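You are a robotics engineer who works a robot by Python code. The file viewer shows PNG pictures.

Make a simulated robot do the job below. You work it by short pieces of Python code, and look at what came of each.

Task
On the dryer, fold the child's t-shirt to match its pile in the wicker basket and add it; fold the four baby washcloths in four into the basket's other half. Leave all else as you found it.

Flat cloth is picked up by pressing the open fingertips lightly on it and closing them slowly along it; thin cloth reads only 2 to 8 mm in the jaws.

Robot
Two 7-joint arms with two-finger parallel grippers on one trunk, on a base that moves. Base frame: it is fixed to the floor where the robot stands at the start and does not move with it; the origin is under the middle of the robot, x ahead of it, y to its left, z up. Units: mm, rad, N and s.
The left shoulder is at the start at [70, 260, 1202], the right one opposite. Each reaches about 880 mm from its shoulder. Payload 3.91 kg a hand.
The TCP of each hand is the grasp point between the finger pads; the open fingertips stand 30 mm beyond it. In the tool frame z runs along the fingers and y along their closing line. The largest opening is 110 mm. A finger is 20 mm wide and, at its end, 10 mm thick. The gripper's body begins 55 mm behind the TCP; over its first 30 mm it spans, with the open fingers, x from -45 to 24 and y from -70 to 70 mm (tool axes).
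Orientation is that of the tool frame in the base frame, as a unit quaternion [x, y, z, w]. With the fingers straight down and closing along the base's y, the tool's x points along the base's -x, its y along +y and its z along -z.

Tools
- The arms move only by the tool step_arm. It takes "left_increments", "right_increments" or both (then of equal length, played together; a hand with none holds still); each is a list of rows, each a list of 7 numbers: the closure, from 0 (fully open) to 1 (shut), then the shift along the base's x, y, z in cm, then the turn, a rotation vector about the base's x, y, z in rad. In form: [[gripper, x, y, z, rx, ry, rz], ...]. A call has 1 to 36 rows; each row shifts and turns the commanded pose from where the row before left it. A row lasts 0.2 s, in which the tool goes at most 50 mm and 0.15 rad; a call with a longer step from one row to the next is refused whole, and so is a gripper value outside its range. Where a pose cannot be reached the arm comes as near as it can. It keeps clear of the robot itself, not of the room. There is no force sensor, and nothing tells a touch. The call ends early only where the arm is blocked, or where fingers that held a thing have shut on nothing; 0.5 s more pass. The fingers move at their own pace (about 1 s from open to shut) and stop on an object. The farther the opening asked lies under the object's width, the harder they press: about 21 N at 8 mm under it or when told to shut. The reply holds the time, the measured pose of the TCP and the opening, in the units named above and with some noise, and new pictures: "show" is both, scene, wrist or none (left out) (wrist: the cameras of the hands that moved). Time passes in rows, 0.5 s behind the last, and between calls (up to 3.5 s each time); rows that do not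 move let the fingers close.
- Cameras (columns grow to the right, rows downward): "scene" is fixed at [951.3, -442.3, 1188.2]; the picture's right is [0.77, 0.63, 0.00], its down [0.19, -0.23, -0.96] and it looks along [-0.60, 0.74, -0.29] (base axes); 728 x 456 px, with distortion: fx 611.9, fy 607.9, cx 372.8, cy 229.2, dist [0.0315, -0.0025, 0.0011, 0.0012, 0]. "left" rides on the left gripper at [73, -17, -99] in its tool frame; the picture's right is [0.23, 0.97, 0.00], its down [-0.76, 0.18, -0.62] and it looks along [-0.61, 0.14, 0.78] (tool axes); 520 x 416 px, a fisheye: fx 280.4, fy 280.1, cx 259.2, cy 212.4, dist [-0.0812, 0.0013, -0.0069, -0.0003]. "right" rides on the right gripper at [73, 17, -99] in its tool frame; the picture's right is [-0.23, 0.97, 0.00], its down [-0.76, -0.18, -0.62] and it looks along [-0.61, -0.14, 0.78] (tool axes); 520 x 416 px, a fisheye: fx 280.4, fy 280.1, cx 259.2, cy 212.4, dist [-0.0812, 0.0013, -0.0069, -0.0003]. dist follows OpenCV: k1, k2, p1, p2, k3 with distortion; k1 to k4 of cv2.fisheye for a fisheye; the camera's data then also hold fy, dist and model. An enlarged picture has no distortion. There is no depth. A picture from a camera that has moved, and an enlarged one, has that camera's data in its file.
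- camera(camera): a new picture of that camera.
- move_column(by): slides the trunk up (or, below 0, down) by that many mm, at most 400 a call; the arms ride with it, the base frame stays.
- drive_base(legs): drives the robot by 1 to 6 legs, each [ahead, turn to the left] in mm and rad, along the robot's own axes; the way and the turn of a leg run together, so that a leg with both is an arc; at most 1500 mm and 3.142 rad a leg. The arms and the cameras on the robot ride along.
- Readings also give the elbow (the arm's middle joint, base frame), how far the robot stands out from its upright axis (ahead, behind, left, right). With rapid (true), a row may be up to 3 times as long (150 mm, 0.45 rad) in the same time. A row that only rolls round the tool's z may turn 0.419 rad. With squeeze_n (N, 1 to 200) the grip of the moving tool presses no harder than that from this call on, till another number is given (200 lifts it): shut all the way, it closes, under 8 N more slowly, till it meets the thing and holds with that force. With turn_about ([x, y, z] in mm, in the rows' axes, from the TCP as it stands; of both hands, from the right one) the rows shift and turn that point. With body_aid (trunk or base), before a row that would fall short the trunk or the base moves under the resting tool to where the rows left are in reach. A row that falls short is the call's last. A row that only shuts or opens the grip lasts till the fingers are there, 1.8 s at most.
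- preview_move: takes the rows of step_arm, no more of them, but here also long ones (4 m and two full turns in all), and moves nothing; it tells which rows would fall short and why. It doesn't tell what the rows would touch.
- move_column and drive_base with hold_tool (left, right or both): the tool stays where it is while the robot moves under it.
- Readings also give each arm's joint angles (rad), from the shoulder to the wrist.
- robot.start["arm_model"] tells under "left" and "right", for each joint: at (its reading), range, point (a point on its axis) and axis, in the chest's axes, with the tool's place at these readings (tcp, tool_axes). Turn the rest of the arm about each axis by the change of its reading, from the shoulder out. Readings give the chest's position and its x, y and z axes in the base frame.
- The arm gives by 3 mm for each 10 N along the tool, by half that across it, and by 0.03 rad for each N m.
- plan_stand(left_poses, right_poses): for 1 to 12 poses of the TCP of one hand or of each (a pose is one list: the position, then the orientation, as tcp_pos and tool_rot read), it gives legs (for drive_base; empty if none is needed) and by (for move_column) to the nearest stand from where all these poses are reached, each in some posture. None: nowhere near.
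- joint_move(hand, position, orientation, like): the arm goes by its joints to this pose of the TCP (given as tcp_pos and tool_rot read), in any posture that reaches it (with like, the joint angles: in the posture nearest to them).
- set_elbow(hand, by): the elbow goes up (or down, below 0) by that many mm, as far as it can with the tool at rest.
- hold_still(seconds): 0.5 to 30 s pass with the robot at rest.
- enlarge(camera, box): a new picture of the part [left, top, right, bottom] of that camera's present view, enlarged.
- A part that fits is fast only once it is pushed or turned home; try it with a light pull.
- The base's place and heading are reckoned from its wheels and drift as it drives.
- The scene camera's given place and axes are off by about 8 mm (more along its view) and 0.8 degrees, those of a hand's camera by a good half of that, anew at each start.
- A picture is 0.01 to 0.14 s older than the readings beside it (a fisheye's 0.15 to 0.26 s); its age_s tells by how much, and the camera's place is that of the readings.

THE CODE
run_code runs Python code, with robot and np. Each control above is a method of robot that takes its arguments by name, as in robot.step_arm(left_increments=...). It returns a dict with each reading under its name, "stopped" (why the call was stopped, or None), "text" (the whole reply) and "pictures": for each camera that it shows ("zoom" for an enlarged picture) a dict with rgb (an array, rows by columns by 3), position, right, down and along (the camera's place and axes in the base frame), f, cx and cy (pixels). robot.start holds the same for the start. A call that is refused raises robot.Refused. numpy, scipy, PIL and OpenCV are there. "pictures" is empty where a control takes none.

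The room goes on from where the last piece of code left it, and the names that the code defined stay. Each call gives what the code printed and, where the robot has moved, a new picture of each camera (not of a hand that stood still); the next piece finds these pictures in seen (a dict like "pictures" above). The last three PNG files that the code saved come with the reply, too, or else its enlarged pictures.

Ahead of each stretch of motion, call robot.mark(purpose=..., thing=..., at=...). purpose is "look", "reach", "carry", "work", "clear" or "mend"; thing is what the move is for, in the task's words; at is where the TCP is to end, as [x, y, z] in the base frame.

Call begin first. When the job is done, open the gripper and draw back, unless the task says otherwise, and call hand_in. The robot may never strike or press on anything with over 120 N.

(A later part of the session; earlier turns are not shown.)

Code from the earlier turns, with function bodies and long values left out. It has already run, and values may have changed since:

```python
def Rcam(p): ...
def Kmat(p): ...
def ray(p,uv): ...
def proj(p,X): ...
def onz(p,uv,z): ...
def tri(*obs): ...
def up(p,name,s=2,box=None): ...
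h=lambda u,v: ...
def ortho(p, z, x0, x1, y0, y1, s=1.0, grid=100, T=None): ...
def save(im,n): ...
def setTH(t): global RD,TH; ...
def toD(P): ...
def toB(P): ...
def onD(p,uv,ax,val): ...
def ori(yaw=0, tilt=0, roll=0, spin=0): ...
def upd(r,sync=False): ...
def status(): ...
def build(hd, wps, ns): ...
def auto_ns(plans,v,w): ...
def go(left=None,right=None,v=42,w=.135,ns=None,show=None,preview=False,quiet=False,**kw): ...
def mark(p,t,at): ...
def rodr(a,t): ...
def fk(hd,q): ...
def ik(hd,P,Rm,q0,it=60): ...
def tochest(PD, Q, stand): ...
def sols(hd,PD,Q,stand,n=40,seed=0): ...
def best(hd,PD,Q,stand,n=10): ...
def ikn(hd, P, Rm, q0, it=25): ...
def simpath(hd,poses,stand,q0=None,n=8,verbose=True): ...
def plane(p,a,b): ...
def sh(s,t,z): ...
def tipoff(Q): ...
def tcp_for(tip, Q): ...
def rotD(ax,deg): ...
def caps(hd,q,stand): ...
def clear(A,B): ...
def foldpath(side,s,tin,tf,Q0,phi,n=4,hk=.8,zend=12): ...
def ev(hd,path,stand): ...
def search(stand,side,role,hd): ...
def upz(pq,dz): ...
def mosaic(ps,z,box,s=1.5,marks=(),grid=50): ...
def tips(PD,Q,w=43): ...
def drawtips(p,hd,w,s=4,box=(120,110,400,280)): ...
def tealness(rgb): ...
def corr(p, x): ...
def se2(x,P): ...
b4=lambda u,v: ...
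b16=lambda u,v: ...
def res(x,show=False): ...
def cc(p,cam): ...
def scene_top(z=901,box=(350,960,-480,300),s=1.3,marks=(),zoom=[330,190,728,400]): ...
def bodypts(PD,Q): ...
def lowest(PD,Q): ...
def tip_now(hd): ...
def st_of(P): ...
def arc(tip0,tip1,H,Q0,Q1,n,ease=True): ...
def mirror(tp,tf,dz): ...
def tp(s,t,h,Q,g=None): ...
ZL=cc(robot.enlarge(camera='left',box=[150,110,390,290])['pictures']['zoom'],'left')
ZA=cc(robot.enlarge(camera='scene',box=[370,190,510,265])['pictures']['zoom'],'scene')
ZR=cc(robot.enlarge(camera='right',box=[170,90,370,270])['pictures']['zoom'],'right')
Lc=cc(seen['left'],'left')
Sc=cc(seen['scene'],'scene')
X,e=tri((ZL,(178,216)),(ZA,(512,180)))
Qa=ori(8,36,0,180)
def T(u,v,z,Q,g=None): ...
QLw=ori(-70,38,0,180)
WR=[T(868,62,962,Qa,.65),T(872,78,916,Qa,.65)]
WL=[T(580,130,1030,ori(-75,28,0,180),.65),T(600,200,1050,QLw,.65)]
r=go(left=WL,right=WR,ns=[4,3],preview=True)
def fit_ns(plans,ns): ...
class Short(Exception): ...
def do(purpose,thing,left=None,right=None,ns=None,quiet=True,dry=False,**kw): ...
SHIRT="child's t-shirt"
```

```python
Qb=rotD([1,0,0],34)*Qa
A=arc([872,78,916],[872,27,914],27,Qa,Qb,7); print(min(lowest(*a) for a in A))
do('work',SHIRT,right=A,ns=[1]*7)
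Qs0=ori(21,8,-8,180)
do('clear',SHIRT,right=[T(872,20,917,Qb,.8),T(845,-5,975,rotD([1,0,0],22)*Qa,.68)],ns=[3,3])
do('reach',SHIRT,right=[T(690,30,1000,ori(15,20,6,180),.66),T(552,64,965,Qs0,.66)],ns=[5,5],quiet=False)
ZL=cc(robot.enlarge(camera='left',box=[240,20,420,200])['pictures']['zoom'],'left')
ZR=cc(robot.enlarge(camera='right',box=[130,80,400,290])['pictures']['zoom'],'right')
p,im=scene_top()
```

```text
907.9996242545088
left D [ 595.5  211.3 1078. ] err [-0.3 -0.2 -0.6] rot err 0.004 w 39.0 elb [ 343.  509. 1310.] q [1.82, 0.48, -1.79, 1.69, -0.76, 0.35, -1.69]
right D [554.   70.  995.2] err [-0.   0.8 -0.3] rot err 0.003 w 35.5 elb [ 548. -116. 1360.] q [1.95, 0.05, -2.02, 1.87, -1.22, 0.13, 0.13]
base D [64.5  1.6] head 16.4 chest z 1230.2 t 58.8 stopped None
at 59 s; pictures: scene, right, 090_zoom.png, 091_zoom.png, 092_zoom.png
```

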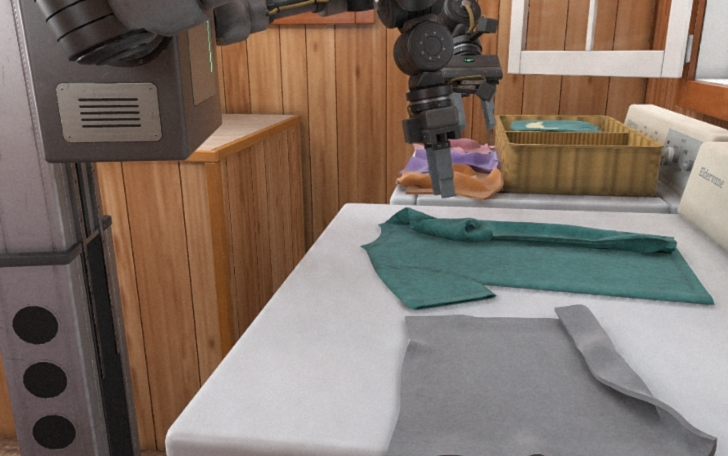

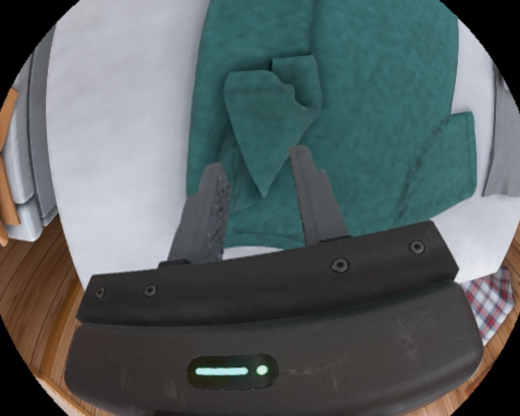

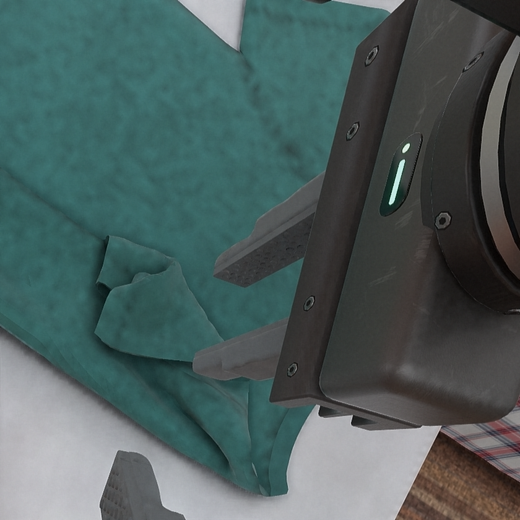

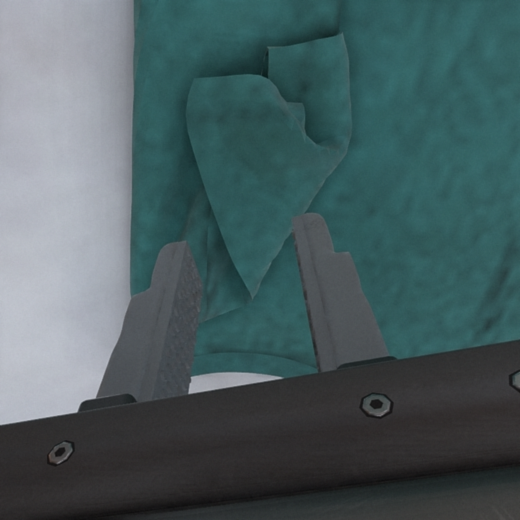

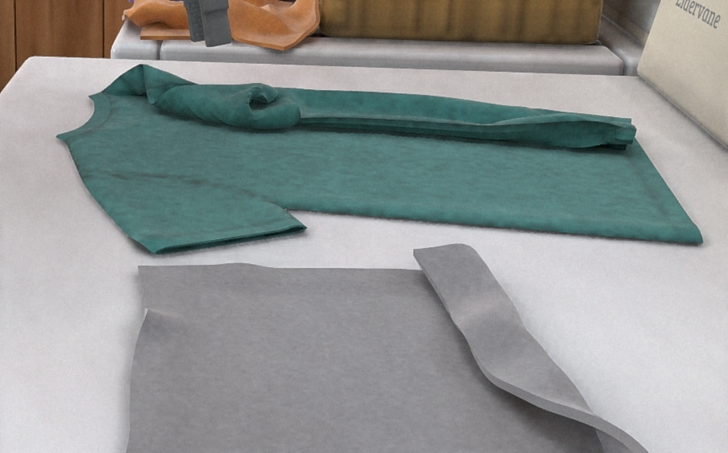

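```python
Lc=cc(seen['left'],'left')
for nm,a,b in(('apex',(252,298),(362.5,122.5)),('inner corner',(190,80),(282.5,99)),('far',(343,33),(284,60))):
    X,e=tri((ZR,a),(Lc,b)); print(nm,toD(X),e)
X,e=tri((ZR,(252,298)),(ZA,(212,231))); print(toD(X),e)
save(mosaic([ZR],918,(440,680,-40,160),3.5,grid=20),'a.png')
save(mosaic([cc(robot.enlarge(camera='left',box=[70,0,300,150])['pictures']['zoom'],'left')],908,(560,940,-80,160),2.2,grid=50),'b.png')
```

```text
apex [519.3  54.9 922. ] [0.0, 0.0]
inner corner [609.8  89.7 926. ] [1.1, 1.1]
far [634.3  29.1 904. ] [1.9, 1.9]
[512.7  53.  912. ] [1.6, 1.6]
at 59 s; pictures: a.png, b.png
```

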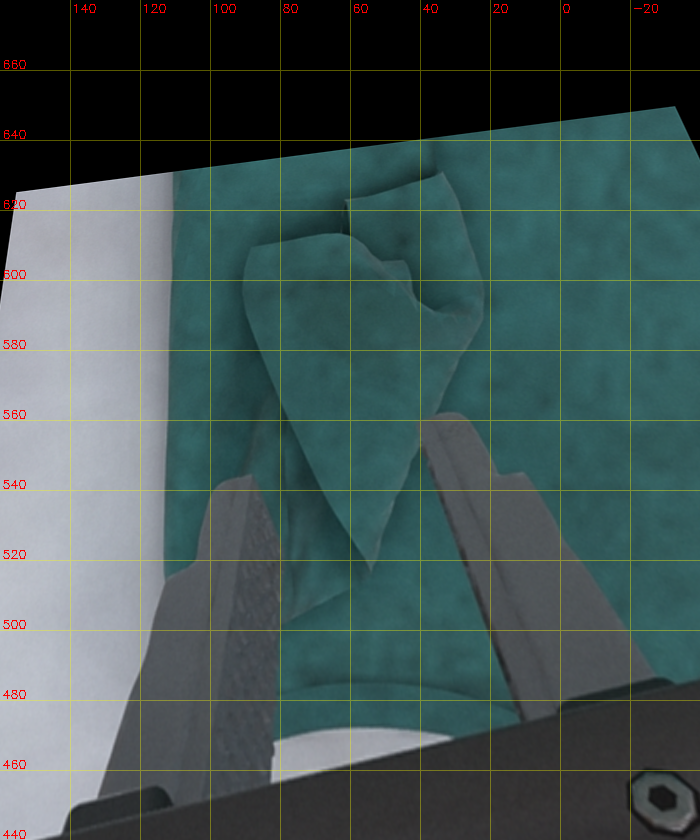

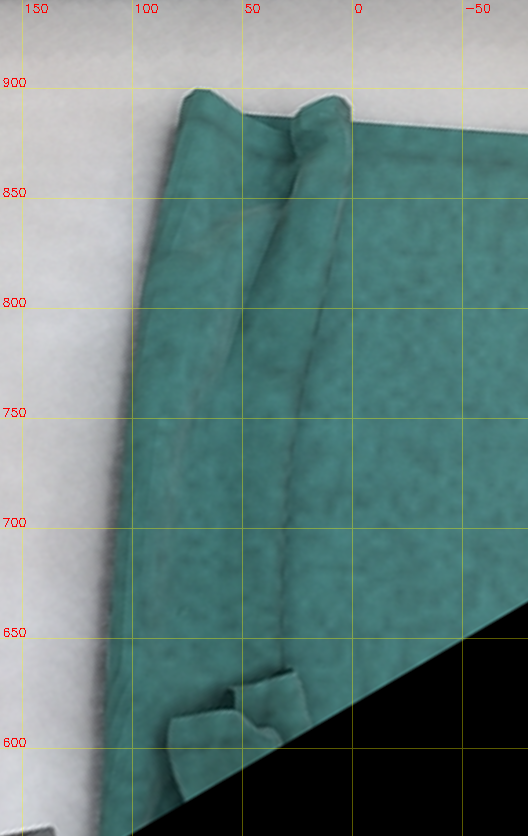

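```python
Qs0=ori(8,6,-3,180)
do('reach',SHIRT,right=[T(538,57,940,Qs0,.67),T(535,56,914.5,Qs0,.67)],ns=[2,2])
do('work',SHIRT,right=[(None,None,1),(None,None,1)],ns=[4,1],quiet=False)
Qs1=ori(8,8,42,180)
A=arc([535,56,914.5],[562,-32,916],45,Qs0,Qs1,10); print(min(lowest(*a) for a in A))
do('work',SHIRT,right=A[:6],ns=[1]*6,quiet=False)
p,im=scene_top(zoom=[340,170,560,320]); z=robot.enlarge(camera='left',box=[220,10,430,200])
```

```text
left D [ 595.5  211.6 1077.9] err [-0.4  0.1 -0.7] rot err 0.002 w 39.0 elb [ 343.  509. 1310.] q [1.82, 0.48, -1.79, 1.68, -0.76, 0.36, -1.69]
right D [539.6  58.2 944.8] err [ 0.  -0.  -0.3] rot err 0.005 w 2.7 elb [ 568. -136. 1314.] q [1.83, 0.11, -2.02, 1.91, -1.18, 0.03, 0.34]
base D [64.5  1.6] head 16.4 chest z 1230.2 t 67.3 stopped None
927.0198583791044
left D [ 595.3  211.3 1078. ] err [-0.5 -0.1 -0.6] rot err 0.004 w 39.0 elb [ 344.  510. 1311.] q [1.82, 0.48, -1.8, 1.69, -0.76, 0.35, -1.7]
right D [558.6 -13.5 986.1] err [-0.2 -0.5 -0.3] rot err 0.005 w 2.7 elb [ 563. -349. 1293.] q [1.8, 0.69, -1.94, 2.19, -0.87, -0.12, 0.0]
base D [64.5  1.6] head 16.4 chest z 1231.9 t 69.0 stopped None
at 69 s; pictures: scene, right, 101_zoom.png, 102_zoom.png
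```

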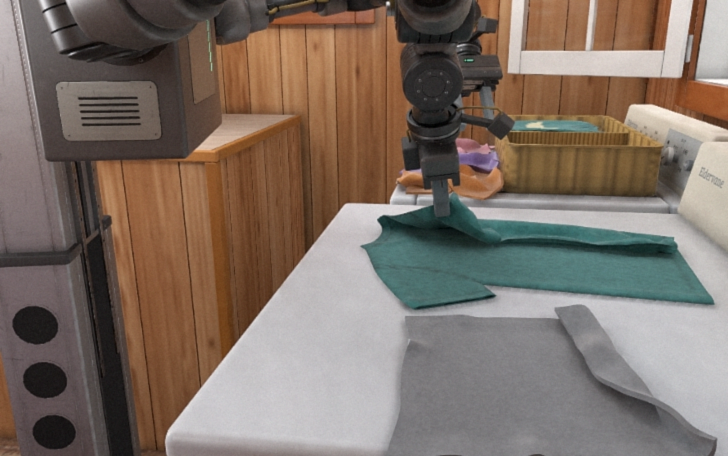

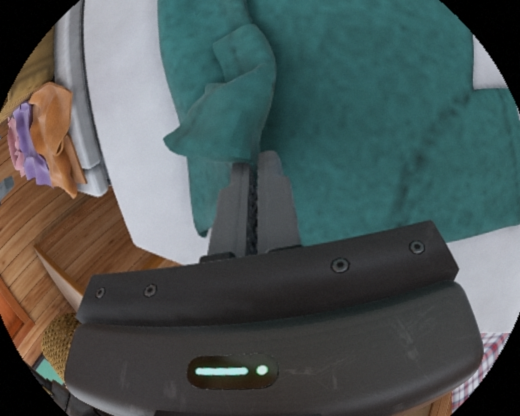

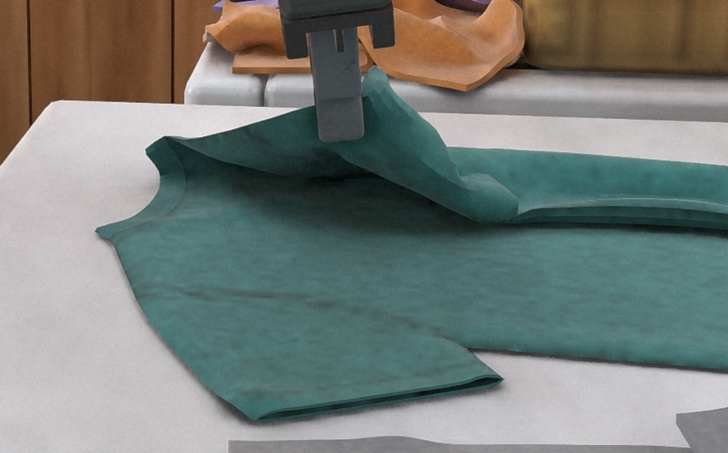

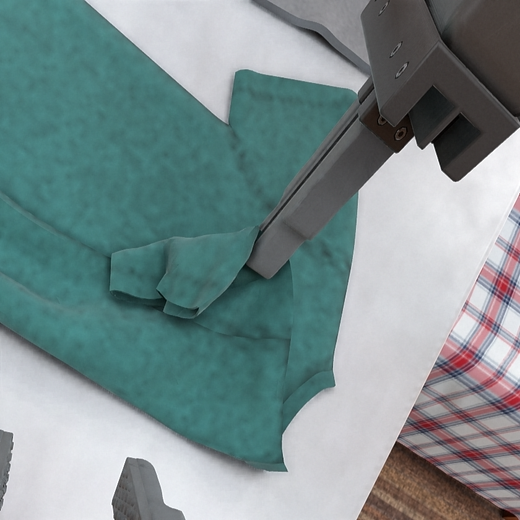

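```python
Qs2=ori(0,8,40,180); Qs3=ori(-8,8,50,180)
W=[T(535,22,945,Qs2),T(524,28,919,Qs3)]; print([lowest(a,b) for a,b,_ in W])
do('work',SHIRT,right=W,ns=[3,3],quiet=False)
ZA=cc(robot.enlarge(camera='scene',box=[350,170,530,290])['pictures']['zoom'],'scene'); ZL=cc(robot.enlarge(camera='left',box=[240,20,420,200])['pictures']['zoom'],'left')
```

```text
[np.float64(959.7734469815061), np.float64(914.8545644891432)]
left D [ 595.5  210.8 1078.2] err [-0.3 -0.6 -0.4] rot err 0.004 w 39.0 elb [ 344.  510. 1311.] q [1.82, 0.48, -1.8, 1.69, -0.76, 0.35, -1.7]
right D [526.2   3.7 939.4] err [ 0.2 -0.8  0.2] rot err 0.004 w 2.7 elb [ 529. -423. 1171.] q [1.37, 0.9, -1.89, 2.31, -0.31, -0.51, -0.3]
base D [64.5  1.6] head 16.4 chest z 1231.3 t 70.7 stopped None
at 71 s; pictures: scene, right, 106_zoom.png, 107_zoom.png
```

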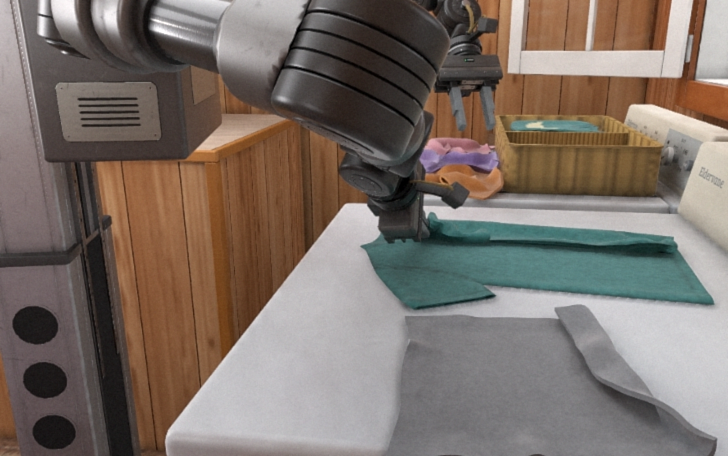

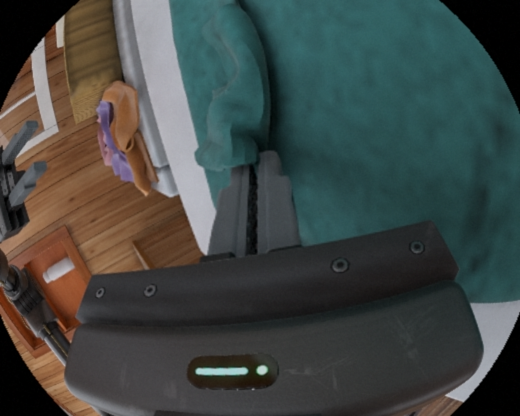

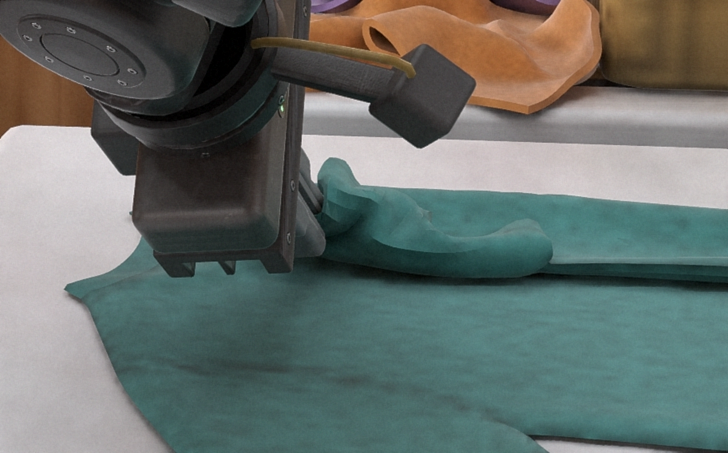

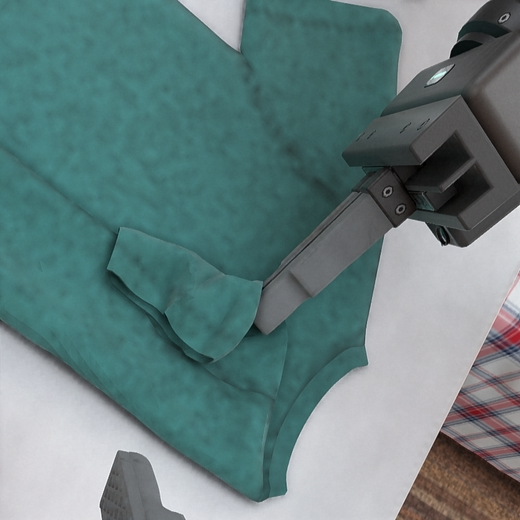

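```python
Rc=cc(seen['right'],'right')
X,e=tri((ZL,(213,360)),(ZA,(333,159)),(Rc,(197,157))); print(toD(X),e)
X,e=tri((ZL,(108,268)),(ZA,(533,220))); print(toD(X),e)
Qs0=ori(5,8,-5,180)
do('clear',SHIRT,right=[T(522,24,924,Qs3,.8),T(515,10,965,ori(-3,8,35,180),.66)],ns=[3,2])
do('reach',SHIRT,right=[T(540,45,985,Qs0,.64)],ns=[4],quiet=False)
ZA=cc(robot.enlarge(camera='scene',box=[350,170,530,290])['pictures']['zoom'],'scene'); ZL=cc(robot.enlarge(camera='left',box=[240,20,420,200])['pictures']['zoom'],'left')
ZR=cc(robot.enlarge(camera='right',box=[130,60,400,290])['pictures']['zoom'],'right')
```

```text
[542.1  68.8 934.8] [3.6, 1.4, 2.8]
[624.   50.3 919.5] [0.5, 0.5]
left D [ 595.4  211.1 1078. ] err [-0.4 -0.3 -0.6] rot err 0.004 w 39.0 elb [ 344.  510. 1311.] q [1.82, 0.48, -1.8, 1.69, -0.76, 0.35, -1.7]
right D [ 543.6   47.8 1015.7] err [ 0.1 -0.1 -0. ] rot err 0.005 w 37.4 elb [ 548. -142. 1378.] q [2.0, 0.11, -2.0, 1.96, -1.21, 0.17, 0.43]
base D [64.5  1.6] head 16.4 chest z 1231.5 t 74.2 stopped None
at 74 s; pictures: scene, right, 113_zoom.png, 114_zoom.png, 115_zoom.png
```

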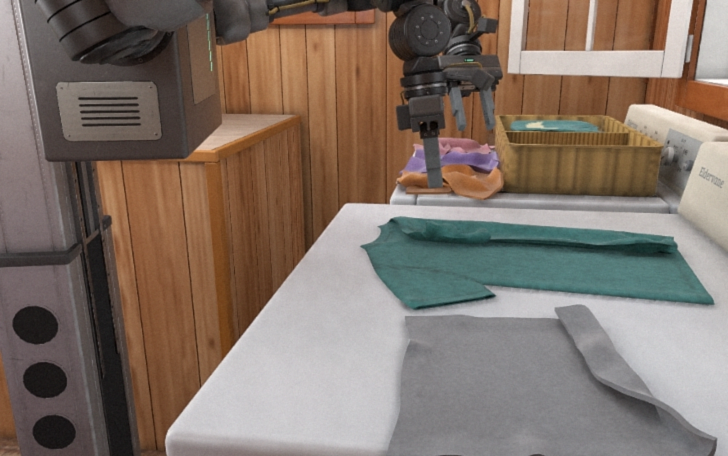

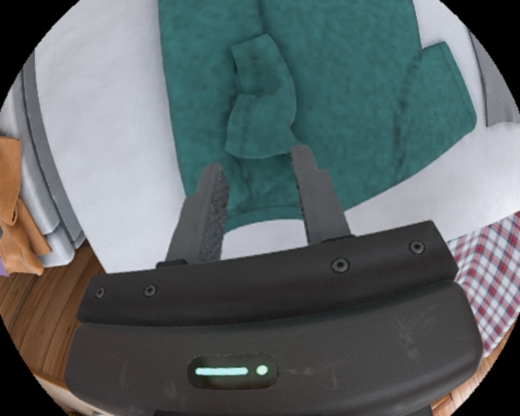

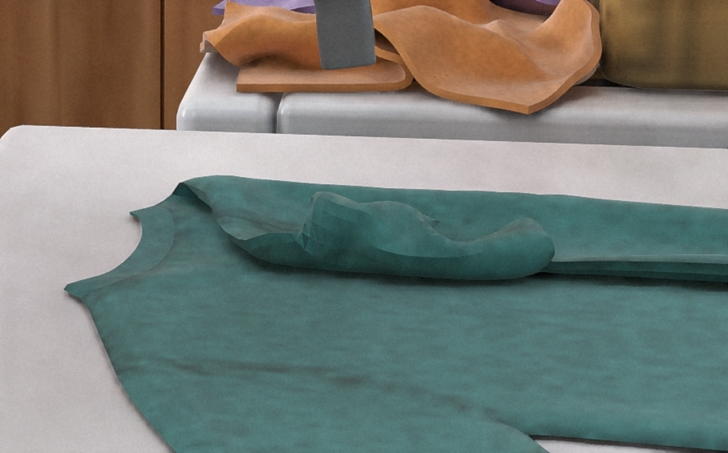

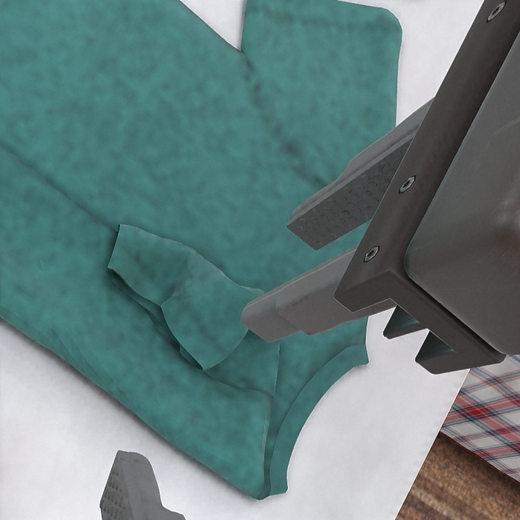

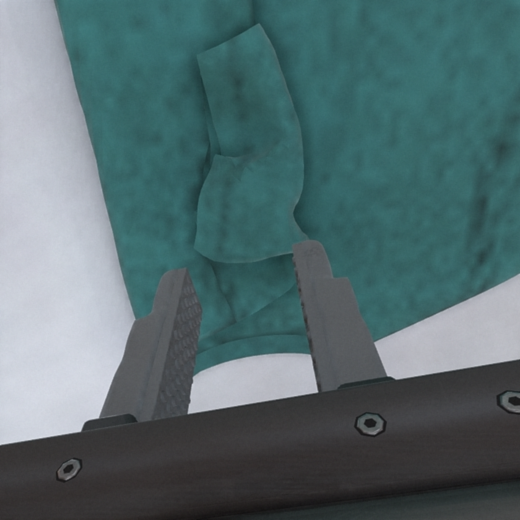

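```python
X,e=tri((ZL,(204,370)),(ZR,(195,247))); cr=toD(X); print(cr,e)
X,e=tri((ZL,(226,352)),(ZR,(240,262))); print(toD(X),e)
do('reach',SHIRT,right=[T(cr[0]+9,cr[1]-8,945,Qs0,.68),T(cr[0]+9,cr[1]-8,912.5,Qs0,.68)],ns=[2,3])
do('work',SHIRT,right=[(None,None,1),(None,None,1)],ns=[4,1],quiet=False)
Qs1=ori(0,8,46,180)
A=arc([cr[0]+9,cr[1]-8,912.5],[560,-26,916],34,Qs0,Qs1,10); print(min(lowest(*a) for a in A))
do('work',SHIRT,right=A[:6],ns=[1]*6,quiet=False)
z=robot.enlarge(camera='scene',box=[350,170,530,290]); z=robot.enlarge(camera='left',box=[240,20,420,200])
```

```text
[542.5  68.4 917.6] [1.2, 1.2]
[531.9  47.3 913. ] [4.2, 4.2]
left D [ 595.5  211.6 1077.9] err [-0.4  0.1 -0.7] rot err 0.002 w 39.0 elb [ 344.  510. 1310.] q [1.82, 0.48, -1.8, 1.69, -0.76, 0.35, -1.7]
right D [555.   64.1 943.5] err [0.  0.7 0.3] rot err 0.004 w 3.1 elb [ 559. -115. 1324.] q [1.86, 0.05, -2.09, 1.84, -1.15, 0.06, 0.38]
base D [64.5  1.6] head 16.4 chest z 1230.8 t 77.7 stopped None
919.4581790756721
left D [ 595.5  211.6 1077.8] err [-0.3  0.2 -0.8] rot err 0.004 w 39.0 elb [ 344.  510. 1311.] q [1.82, 0.48, -1.8, 1.69, -0.76, 0.35, -1.7]
right D [562.   -8.3 974.8] err [ 0.6  0.7 -0.1] rot err 0.007 w 3.1 elb [ 566. -340. 1297.] q [1.82, 0.66, -2.03, 2.21, -0.8, -0.23, 0.1]
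base D [64.5  1.6] head 16.4 chest z 1231.0 t 79.5 stopped None
at 79 s; pictures: scene, right, 123_zoom.png, 124_zoom.png
```

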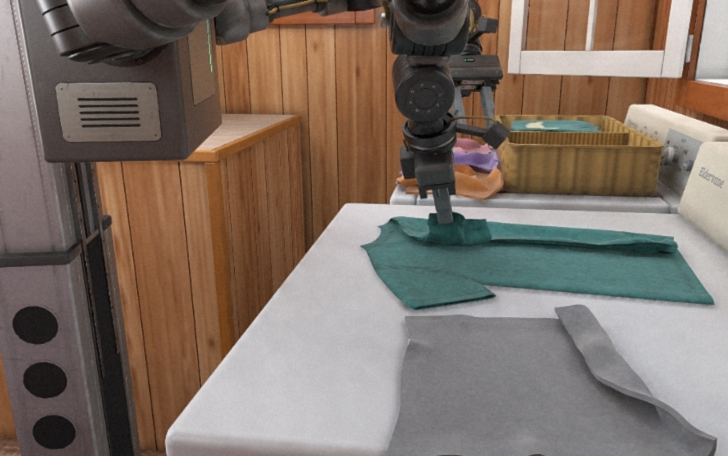

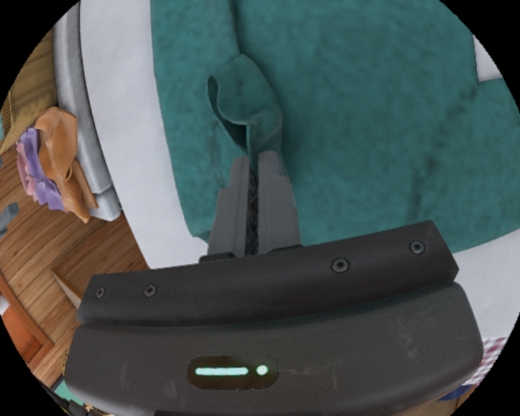

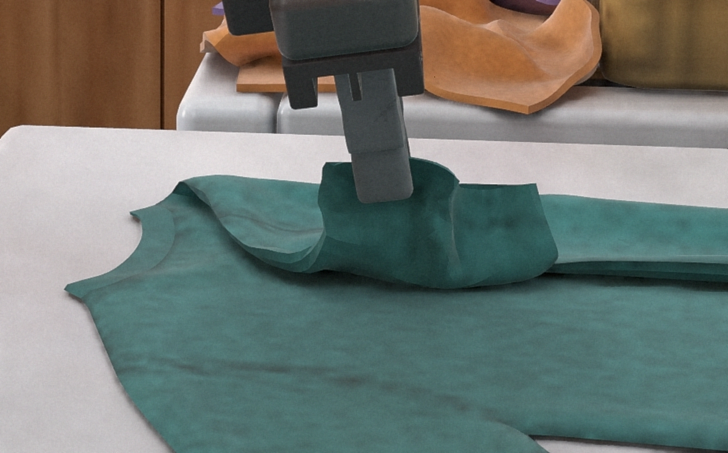

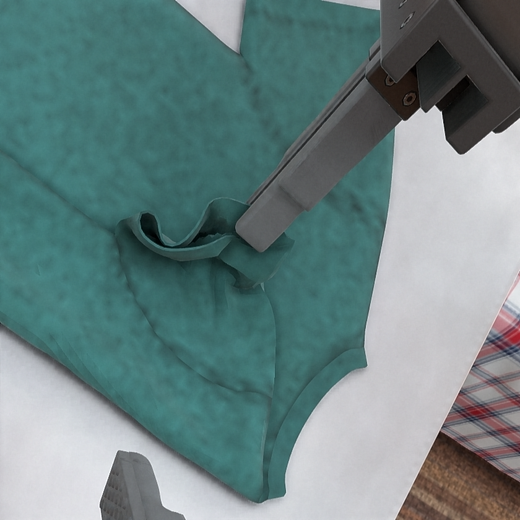

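```python
Qs1=ori(0,8,48,180)
W=[T(558,-24,940,ori(0,8,40,180)),T(558,-38,918,Qs1)]
do('work',SHIRT,right=W,ns=[2,3])
do('clear',SHIRT,right=[T(560,-46,921,Qs1,.78),T(565,-85,975,ori(0,10,36,180),.65)],ns=[3,3],quiet=False)
p,im=scene_top(); ZL=cc(robot.enlarge(camera='left',box=[70,0,430,200])['pictures']['zoom'],'left')
save(p['rgb'],'a.png'); save(mosaic([ZL],906,(400,950,-260,200),1.5),'b.png')
```

```text
left D [ 595.8  211.3 1077.9] err [-0.  -0.1 -0.7] rot err 0.002 w 39.0 elb [ 343.  509. 1310.] q [1.82, 0.48, -1.79, 1.68, -0.76, 0.36, -1.69]
right D [ 568.9 -102.5 1000. ] err [ 0.2  0.1 -0.3] rot err 0.009 w 38.6 elb [ 487. -483. 1267.] q [1.83, 1.1, -2.0, 2.31, -0.69, -0.13, -0.21]
base D [64.5  1.6] head 16.4 chest z 1228.8 t 82.9 stopped None
at 83 s; pictures: scene, right, a.png, b.png
```

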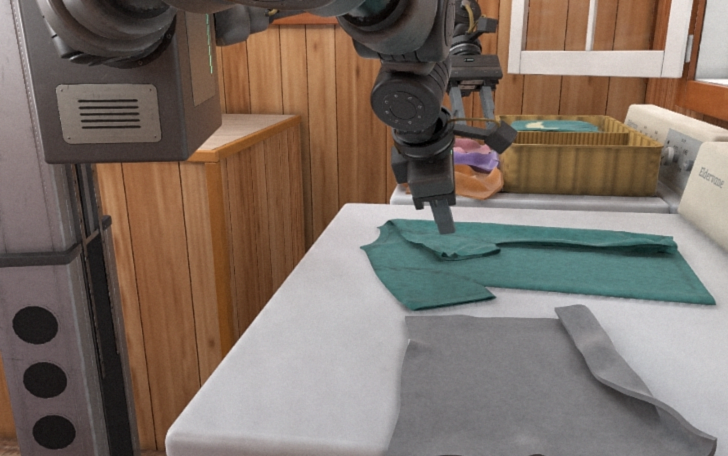

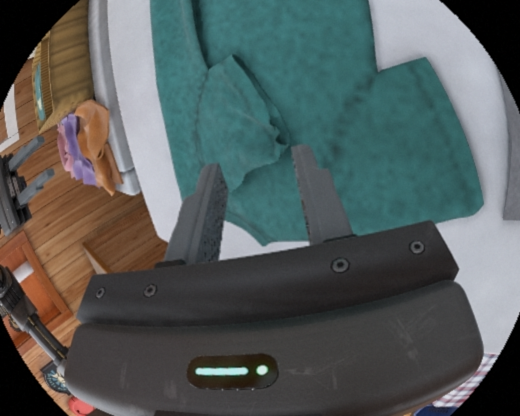

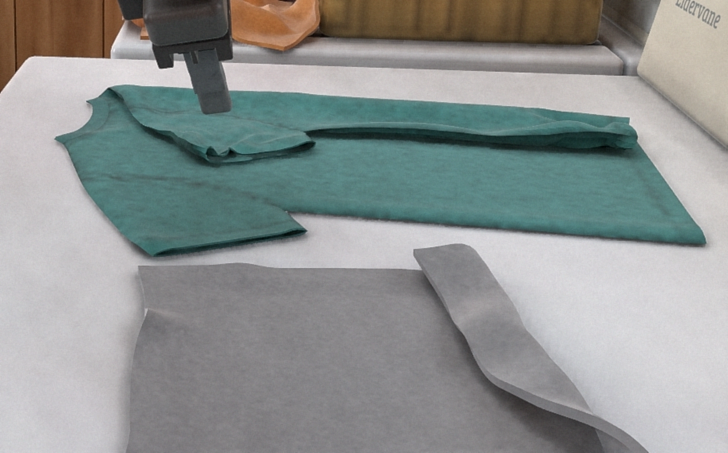

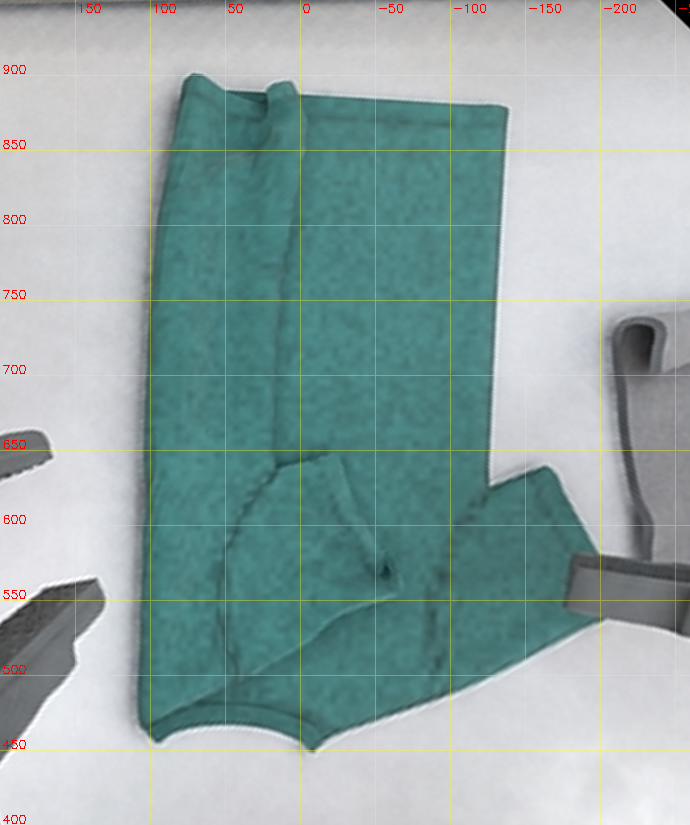

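```python
ZA=cc(robot.enlarge(camera='scene',box=[400,205,520,280])['pictures']['zoom'],'scene')
ZB=cc(robot.enlarge(camera='scene',box=[600,210,700,270])['pictures']['zoom'],'scene')
ZR=cc(robot.enlarge(camera='right',box=[180,40,330,200])['pictures']['zoom'],'right')
for head in (3,0,-4):
    stand=(64,2,head,1230); print(stand)
    Qh=ori(-18,38,0,180); Qs=ori(0,8,28,180); Qs2=ori(0,8,48,180)
    a=simpath('left',[T(760,110,1000,ori(-40,38,0,180))[:2],T(870,10,912,Qh)[:2],T(870,90,970,Qh)[:2],T(870,165,920,Qh)[:2]],stand)
    b=simpath('right',[T(565,-70,960,Qs)[:2],T(565,-55,912,Qs)[:2],T(565,110,1040,Qs2)[:2],T(565,235,960,Qs2)[:2]],stand)
    print([round(clear(caps('left',x[0],stand),caps('right',y[0],stand))) for x,y in zip(a,b)])
```

```text
(64, 2, 3, 1230)
   left [ 751.  118. 1029.] worst 0.000 end 0.000 margin 0.69 [ 1.7  0.4 -1.8  1.4 -0.8 -0.1 -1.2] [ 473.  398. 1273.]
   left [858.  14. 941.] worst 0.000 end 0.000 margin 0.07 [ 1.5 -0.3 -2.3  0.3 -0.6  0.3 -0.9] [ 474.  137. 1179.]
   left [858.  94. 999.] worst 0.000 end 0.000 margin 0.14 [ 1.7 -0.  -2.   0.8 -0.7  0.1 -1. ] [ 499.  255. 1253.]
   left [858. 169. 949.] worst 0.000 end 0.000 margin 0.42 [ 1.6  0.1 -2.1  0.8 -0.6  0.1 -1.1] [ 497.  313. 1226.]
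   right [569. -84. 987.] worst 0.000 end 0.000 margin 0.23 [ 1.8  0.6 -2.   2.  -0.8 -0.  -0.1] [ 480. -425. 1292.]
   right [569. -69. 939.] worst 0.000 end 0.000 margin 0.48 [ 1.7  0.5 -2.   2.  -0.7 -0.1 -0.2] [ 493. -408. 1258.]
   right [ 570.   88. 1061.] worst 0.000 end 0.000 margin 0.53 [ 1.7  0.4 -1.8  1.9 -0.5 -0.  -0. ] [ 514. -339. 1278.]
   right [570. 213. 981.] worst 0.000 end 0.000 margin 0.42 [ 1.6  0.  -1.8  1.5 -0.5 -0.1 -0.1] [ 524. -211. 1217.]
[181, 123, 83, 63]
(64, 2, 0, 1230)
   left [ 751.  118. 1029.] worst 0.000 end 0.000 margin 0.68 [ 1.7  0.5 -1.8  1.5 -0.8 -0.1 -1.2] [ 482.  406. 1274.]
   left [858.  14. 941.] worst 0.000 end 0.000 margin 0.26 [ 1.5 -0.1 -1.9  0.5 -0.7 -0.  -1.1] [ 503.  180. 1194.]
   left [858.  94. 999.] worst 0.000 end 0.000 margin 0.30 [ 1.6  0.1 -1.8  0.9 -0.8 -0.1 -1.1] [ 513.  279. 1240.]
   left [858. 169. 949.] worst 0.000 end 0.000 margin 0.55 [ 1.5  0.3 -1.8  0.9 -0.7 -0.1 -1.2] [ 506.  335. 1212.]
   right [569. -84. 987.] worst 0.000 end 0.000 margin 0.23 [ 1.8  0.5 -2.   2.  -0.7  0.  -0.2] [ 470. -423. 1292.]
   right [569. -69. 939.] worst 0.000 end 0.000 margin 0.54 [ 1.7  0.5 -2.   1.9 -0.7 -0.1 -0.2] [ 483. -406. 1258.]
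   right [ 570.   88. 1061.] worst 0.000 end 0.000 margin 0.59 [ 1.7  0.3 -1.8  1.8 -0.6 -0.  -0.1] [ 502. -338. 1276.]
   right [570. 213. 981.] worst 0.000 end 0.000 margin 0.35 [ 1.5 -0.  -1.8  1.5 -0.5 -0.1 -0.1] [ 510. -210. 1214.]
[181, 136, 92, 66]
(64, 2, -4, 1230)
   left [ 751.  118. 1029.] worst 0.000 end 0.000 margin 0.67 [ 1.7  0.6 -1.8  1.6 -0.8 -0.1 -1.2] [ 494.  414. 1275.]
   left [858.  14. 941.] worst 0.000 end 0.000 margin 0.43 [ 1.5  0.  -1.9  0.8 -0.8 -0.2 -1.1] [ 528.  212. 1203.]
   left [858.  94. 999.] worst 0.000 end 0.000 margin 0.46 [ 1.6  0.3 -1.8  1.  -0.8 -0.2 -1. ] [ 529.  297. 1246.]
   left [858. 169. 949.] worst 0.000 end 0.000 margin 0.65 [ 1.6  0.4 -1.9  1.1 -0.7 -0.2 -1.1] [ 519.  353. 1218.]
   right [569. -84. 987.] worst 0.000 end 0.000 margin 0.23 [ 1.8  0.4 -1.9  1.9 -0.7  0.  -0.2] [ 456. -418. 1293.]
   right [569. -69. 939.] worst 0.000 end 0.000 margin 0.59 [ 1.7  0.4 -2.   1.9 -0.7 -0.  -0.2] [ 468. -401. 1258.]
   right [ 570.   88. 1061.] worst 0.000 end 0.000 margin 0.61 [ 1.7  0.2 -1.7  1.8 -0.6  0.  -0.1] [ 485. -335. 1274.]
   right [570. 213. 981.] worst 0.000 end 0.000 margin 0.27 [ 1.5 -0.1 -1.8  1.4 -0.5 -0.  -0.2] [ 491. -208. 1209.]
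[181, 136, 93, 67]
at 83 s; pictures: 133_zoom.png, 134_zoom.png, 135_zoom.png
```

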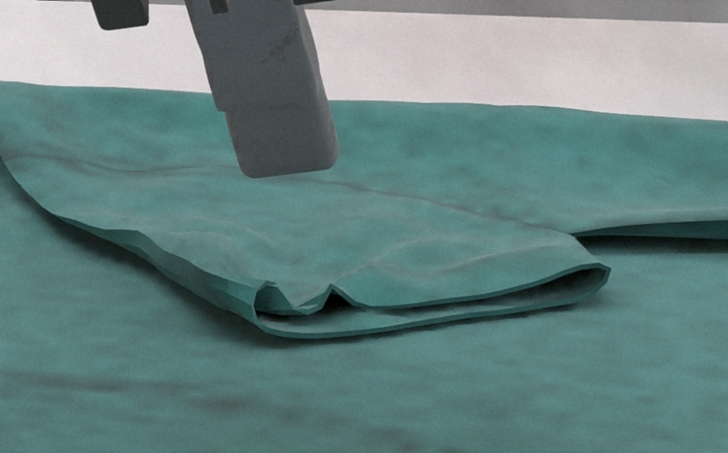

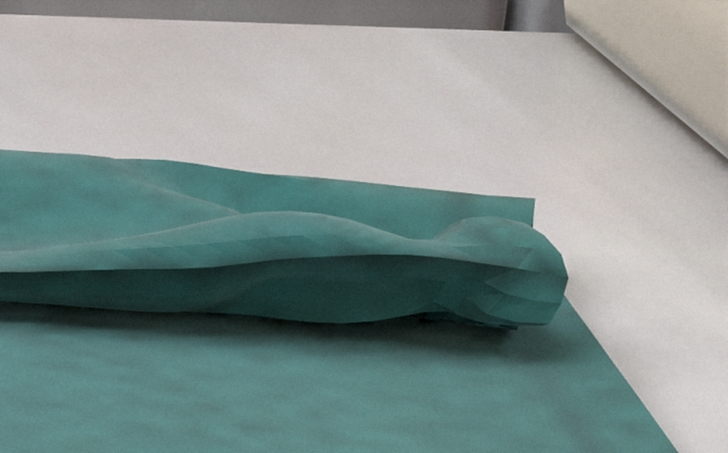

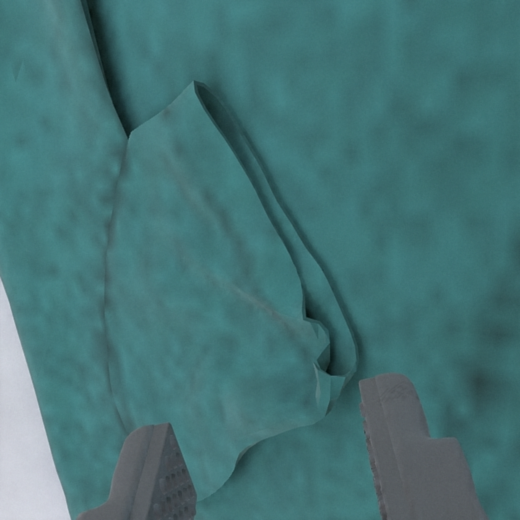

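```python
for a,b in(((262,290),(315,365)),((280,337),(354,362)),((608,268),(194,82))):
    X,e=tri((ZA,a),(ZR,b)); print(toD(X),e)
robot.mark(purpose='reach',thing=SHIRT,at=[float(x) for x in toB([858,14,941])])
r=robot.drive_base(legs=[[0,float(np.radians(-19.4))]],hold_tool='both'); upd(r,True); status()
Qh=ori(-15,36,0,180); Qs=ori(5,8,25,180)
do('reach',SHIRT,left=[T(760,120,1010,ori(-42,38,0,180),.65),T(868,14,965,Qh,.65)],right=[T(564,-75,968,ori(2,9,31,180),.66),T(563,-62,955,Qs,.66)],ns=[5,4],quiet=False)
ZL=cc(robot.enlarge(camera='left',box=[130,60,400,280])['pictures']['zoom'],'left')
ZR=cc(robot.enlarge(camera='right',box=[130,40,400,280])['pictures']['zoom'],'right')
```

```text
[567.5 -51.6 911.6] [1.2, 1.2]
[570.2 -62.3 905.5] [3.9, 3.9]
[644.3 -18.6 909.9] [1.8, 1.8]
left D [ 598.2  206.1 1078.1] err [0. 0. 0.] rot err 0.000 w 39.0 elb [ 392.  545. 1296.] q [1.89, 1.0, -1.82, 2.04, -0.84, 0.21, -1.59]
right D [ 568.1 -107.5 1000.2] err [0. 0. 0.] rot err 0.000 w 38.6 elb [ 436. -469. 1279.] q [1.75, 0.59, -1.93, 1.99, -0.63, 0.03, -0.28]
base D [68.7 -0.8] head -3.3 chest z 1231.0 t 86.5 stopped None
left D [857.1  16.8 994. ] err [-0.1 -0.1  0. ] rot err 0.006 w 39.0 elb [ 529.  206. 1241.] q [1.62, 0.0, -1.84, 0.76, -0.9, -0.12, -0.98]
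right D [568.5 -75.  983.1] err [ 0.3 -0.7  0.1] rot err 0.005 w 38.6 elb [ 470. -401. 1297.] q [1.79, 0.39, -1.95, 1.89, -0.77, 0.07, -0.23]
base D [68.7 -0.8] head -3.2 chest z 1230.5 t 88.7 stopped None
at 89 s; pictures: scene, right, left, 139_zoom.png, 140_zoom.png
```

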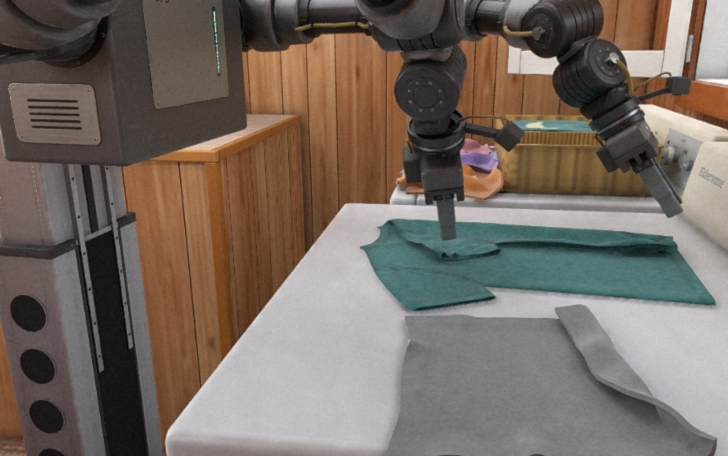

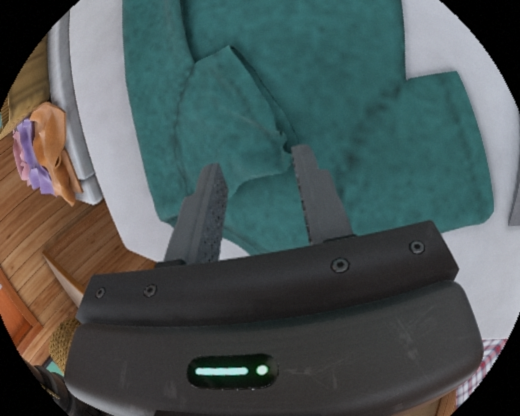

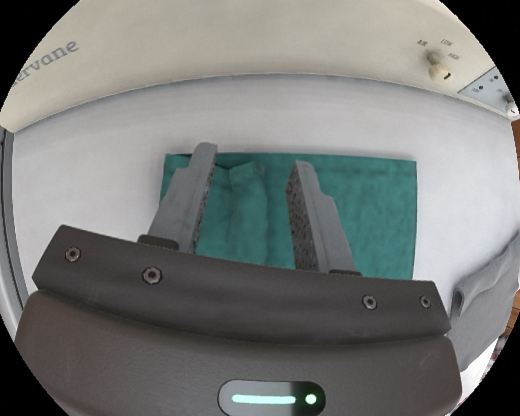

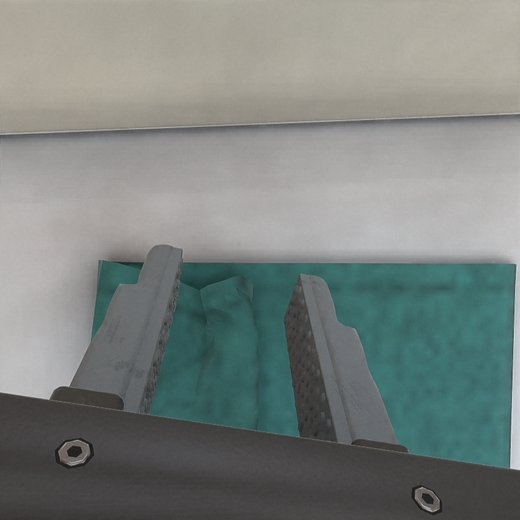

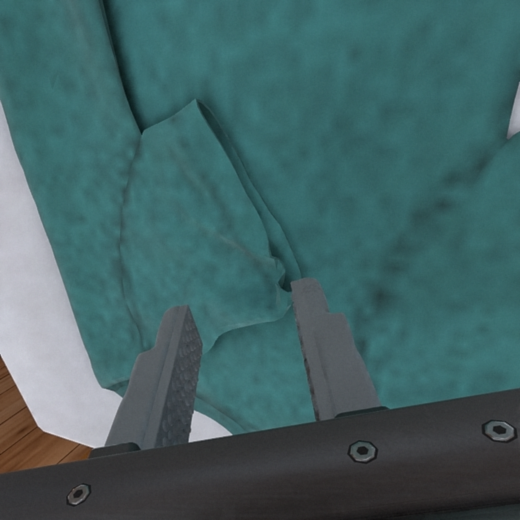

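```python
Lc=cc(seen['left'],'left'); Rc=cc(seen['right'],'right')
Zs=cc(robot.enlarge(camera='scene',box=[330,190,728,400])['pictures']['zoom'],'scene')
print('hand',toD(onz(Lc,[(417,161)],902)),toD(onz(Rc,[(457.5,71),(405,79),(493,215)],902)))
print('scene',toD(onz(Zs,[(706,243),(307,231),(287,211),(152,254)],902)))
print('roll',toD(onz(ZL,[(228,290),(200,288),(255,290),(232,370),(98,260)],922)), toD(onz(ZR,[(283,300),(300,285),(196,99),(100,385)],910)))
save(mosaic([Lc,Rc,Zs],904,(420,940,-240,140),1.4),'a.png')
```

```text
hand [[ 883.8 -155.7  902. ]] [[ 633.5 -175.7  902. ]
 [ 619.5 -138.7  902. ]
 [ 539.1 -225.7  902. ]]
scene [[ 878.8 -148.6  902. ]
 [ 639.8 -172.7  902. ]
 [ 627.1 -141.2  902. ]
 [ 548.5 -224.5  902. ]]
roll [[877.7  11.  922. ]
 [879.5  23.9 922. ]
 [876.9  -1.6 922. ]
 [840.3  12.2 922. ]
 [894.8  67.9 922. ]] [[556.  -59.7 910. ]
 [564.6 -68.7 910. ]
 [641.2 -25.  910. ]
 [466.6 100.6 910. ]]
at 89 s; pictures: a.png
```

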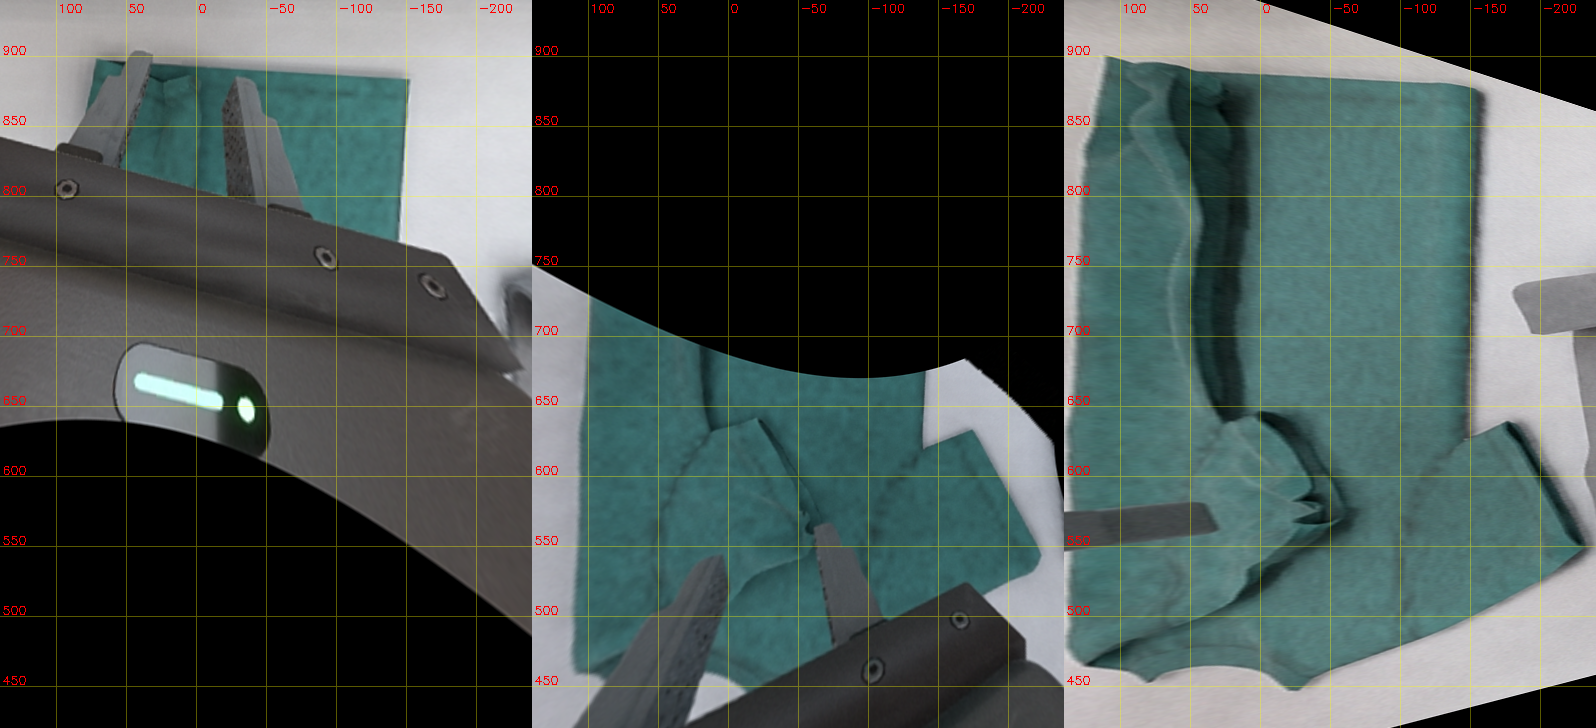

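```python
C0=np.array([444,37.]); SA=np.radians(-3.4); es=np.array([np.cos(SA),np.sin(SA)]); et=np.array([-np.sin(SA),np.cos(SA)])
Qs=ori(5,8,15,180); Qh=ori(-10,36,0,180)
do('reach',SHIRT,left=[T(866,11,935,Qh,.65),T(866,11,911,Qh,.65)],right=[T(562,-57,930,Qs,.68),T(562,-55,911,Qs,.68)],ns=[2,2])
do('work',SHIRT,left=[(None,None,1),(None,None,1)],right=[T(562,-55,906,Qs,1),(None,None,1)],ns=[6,1],quiet=False)
z=robot.enlarge(camera='scene',box=[400,205,520,280]); z=robot.enlarge(camera='scene',box=[600,200,710,270])
```

```text
left D [855.1  13.1 940.2] err [0.1 0.2 0.2] rot err 0.003 w 3.5 elb [ 524.  186. 1204.] q [1.52, -0.05, -1.86, 0.67, -0.85, -0.18, -0.94]
right D [567.2 -62.6 935.6] err [ 0.6 -0.2 -0.2] rot err 0.007 w 2.3 elb [ 488. -343. 1285.] q [1.75, 0.23, -2.01, 1.82, -0.87, -0.02, -0.16]
base D [68.7 -0.8] head -3.2 chest z 1230.5 t 92.5 stopped None
at 93 s; pictures: scene, right, left, 147_zoom.png, 148_zoom.png
```

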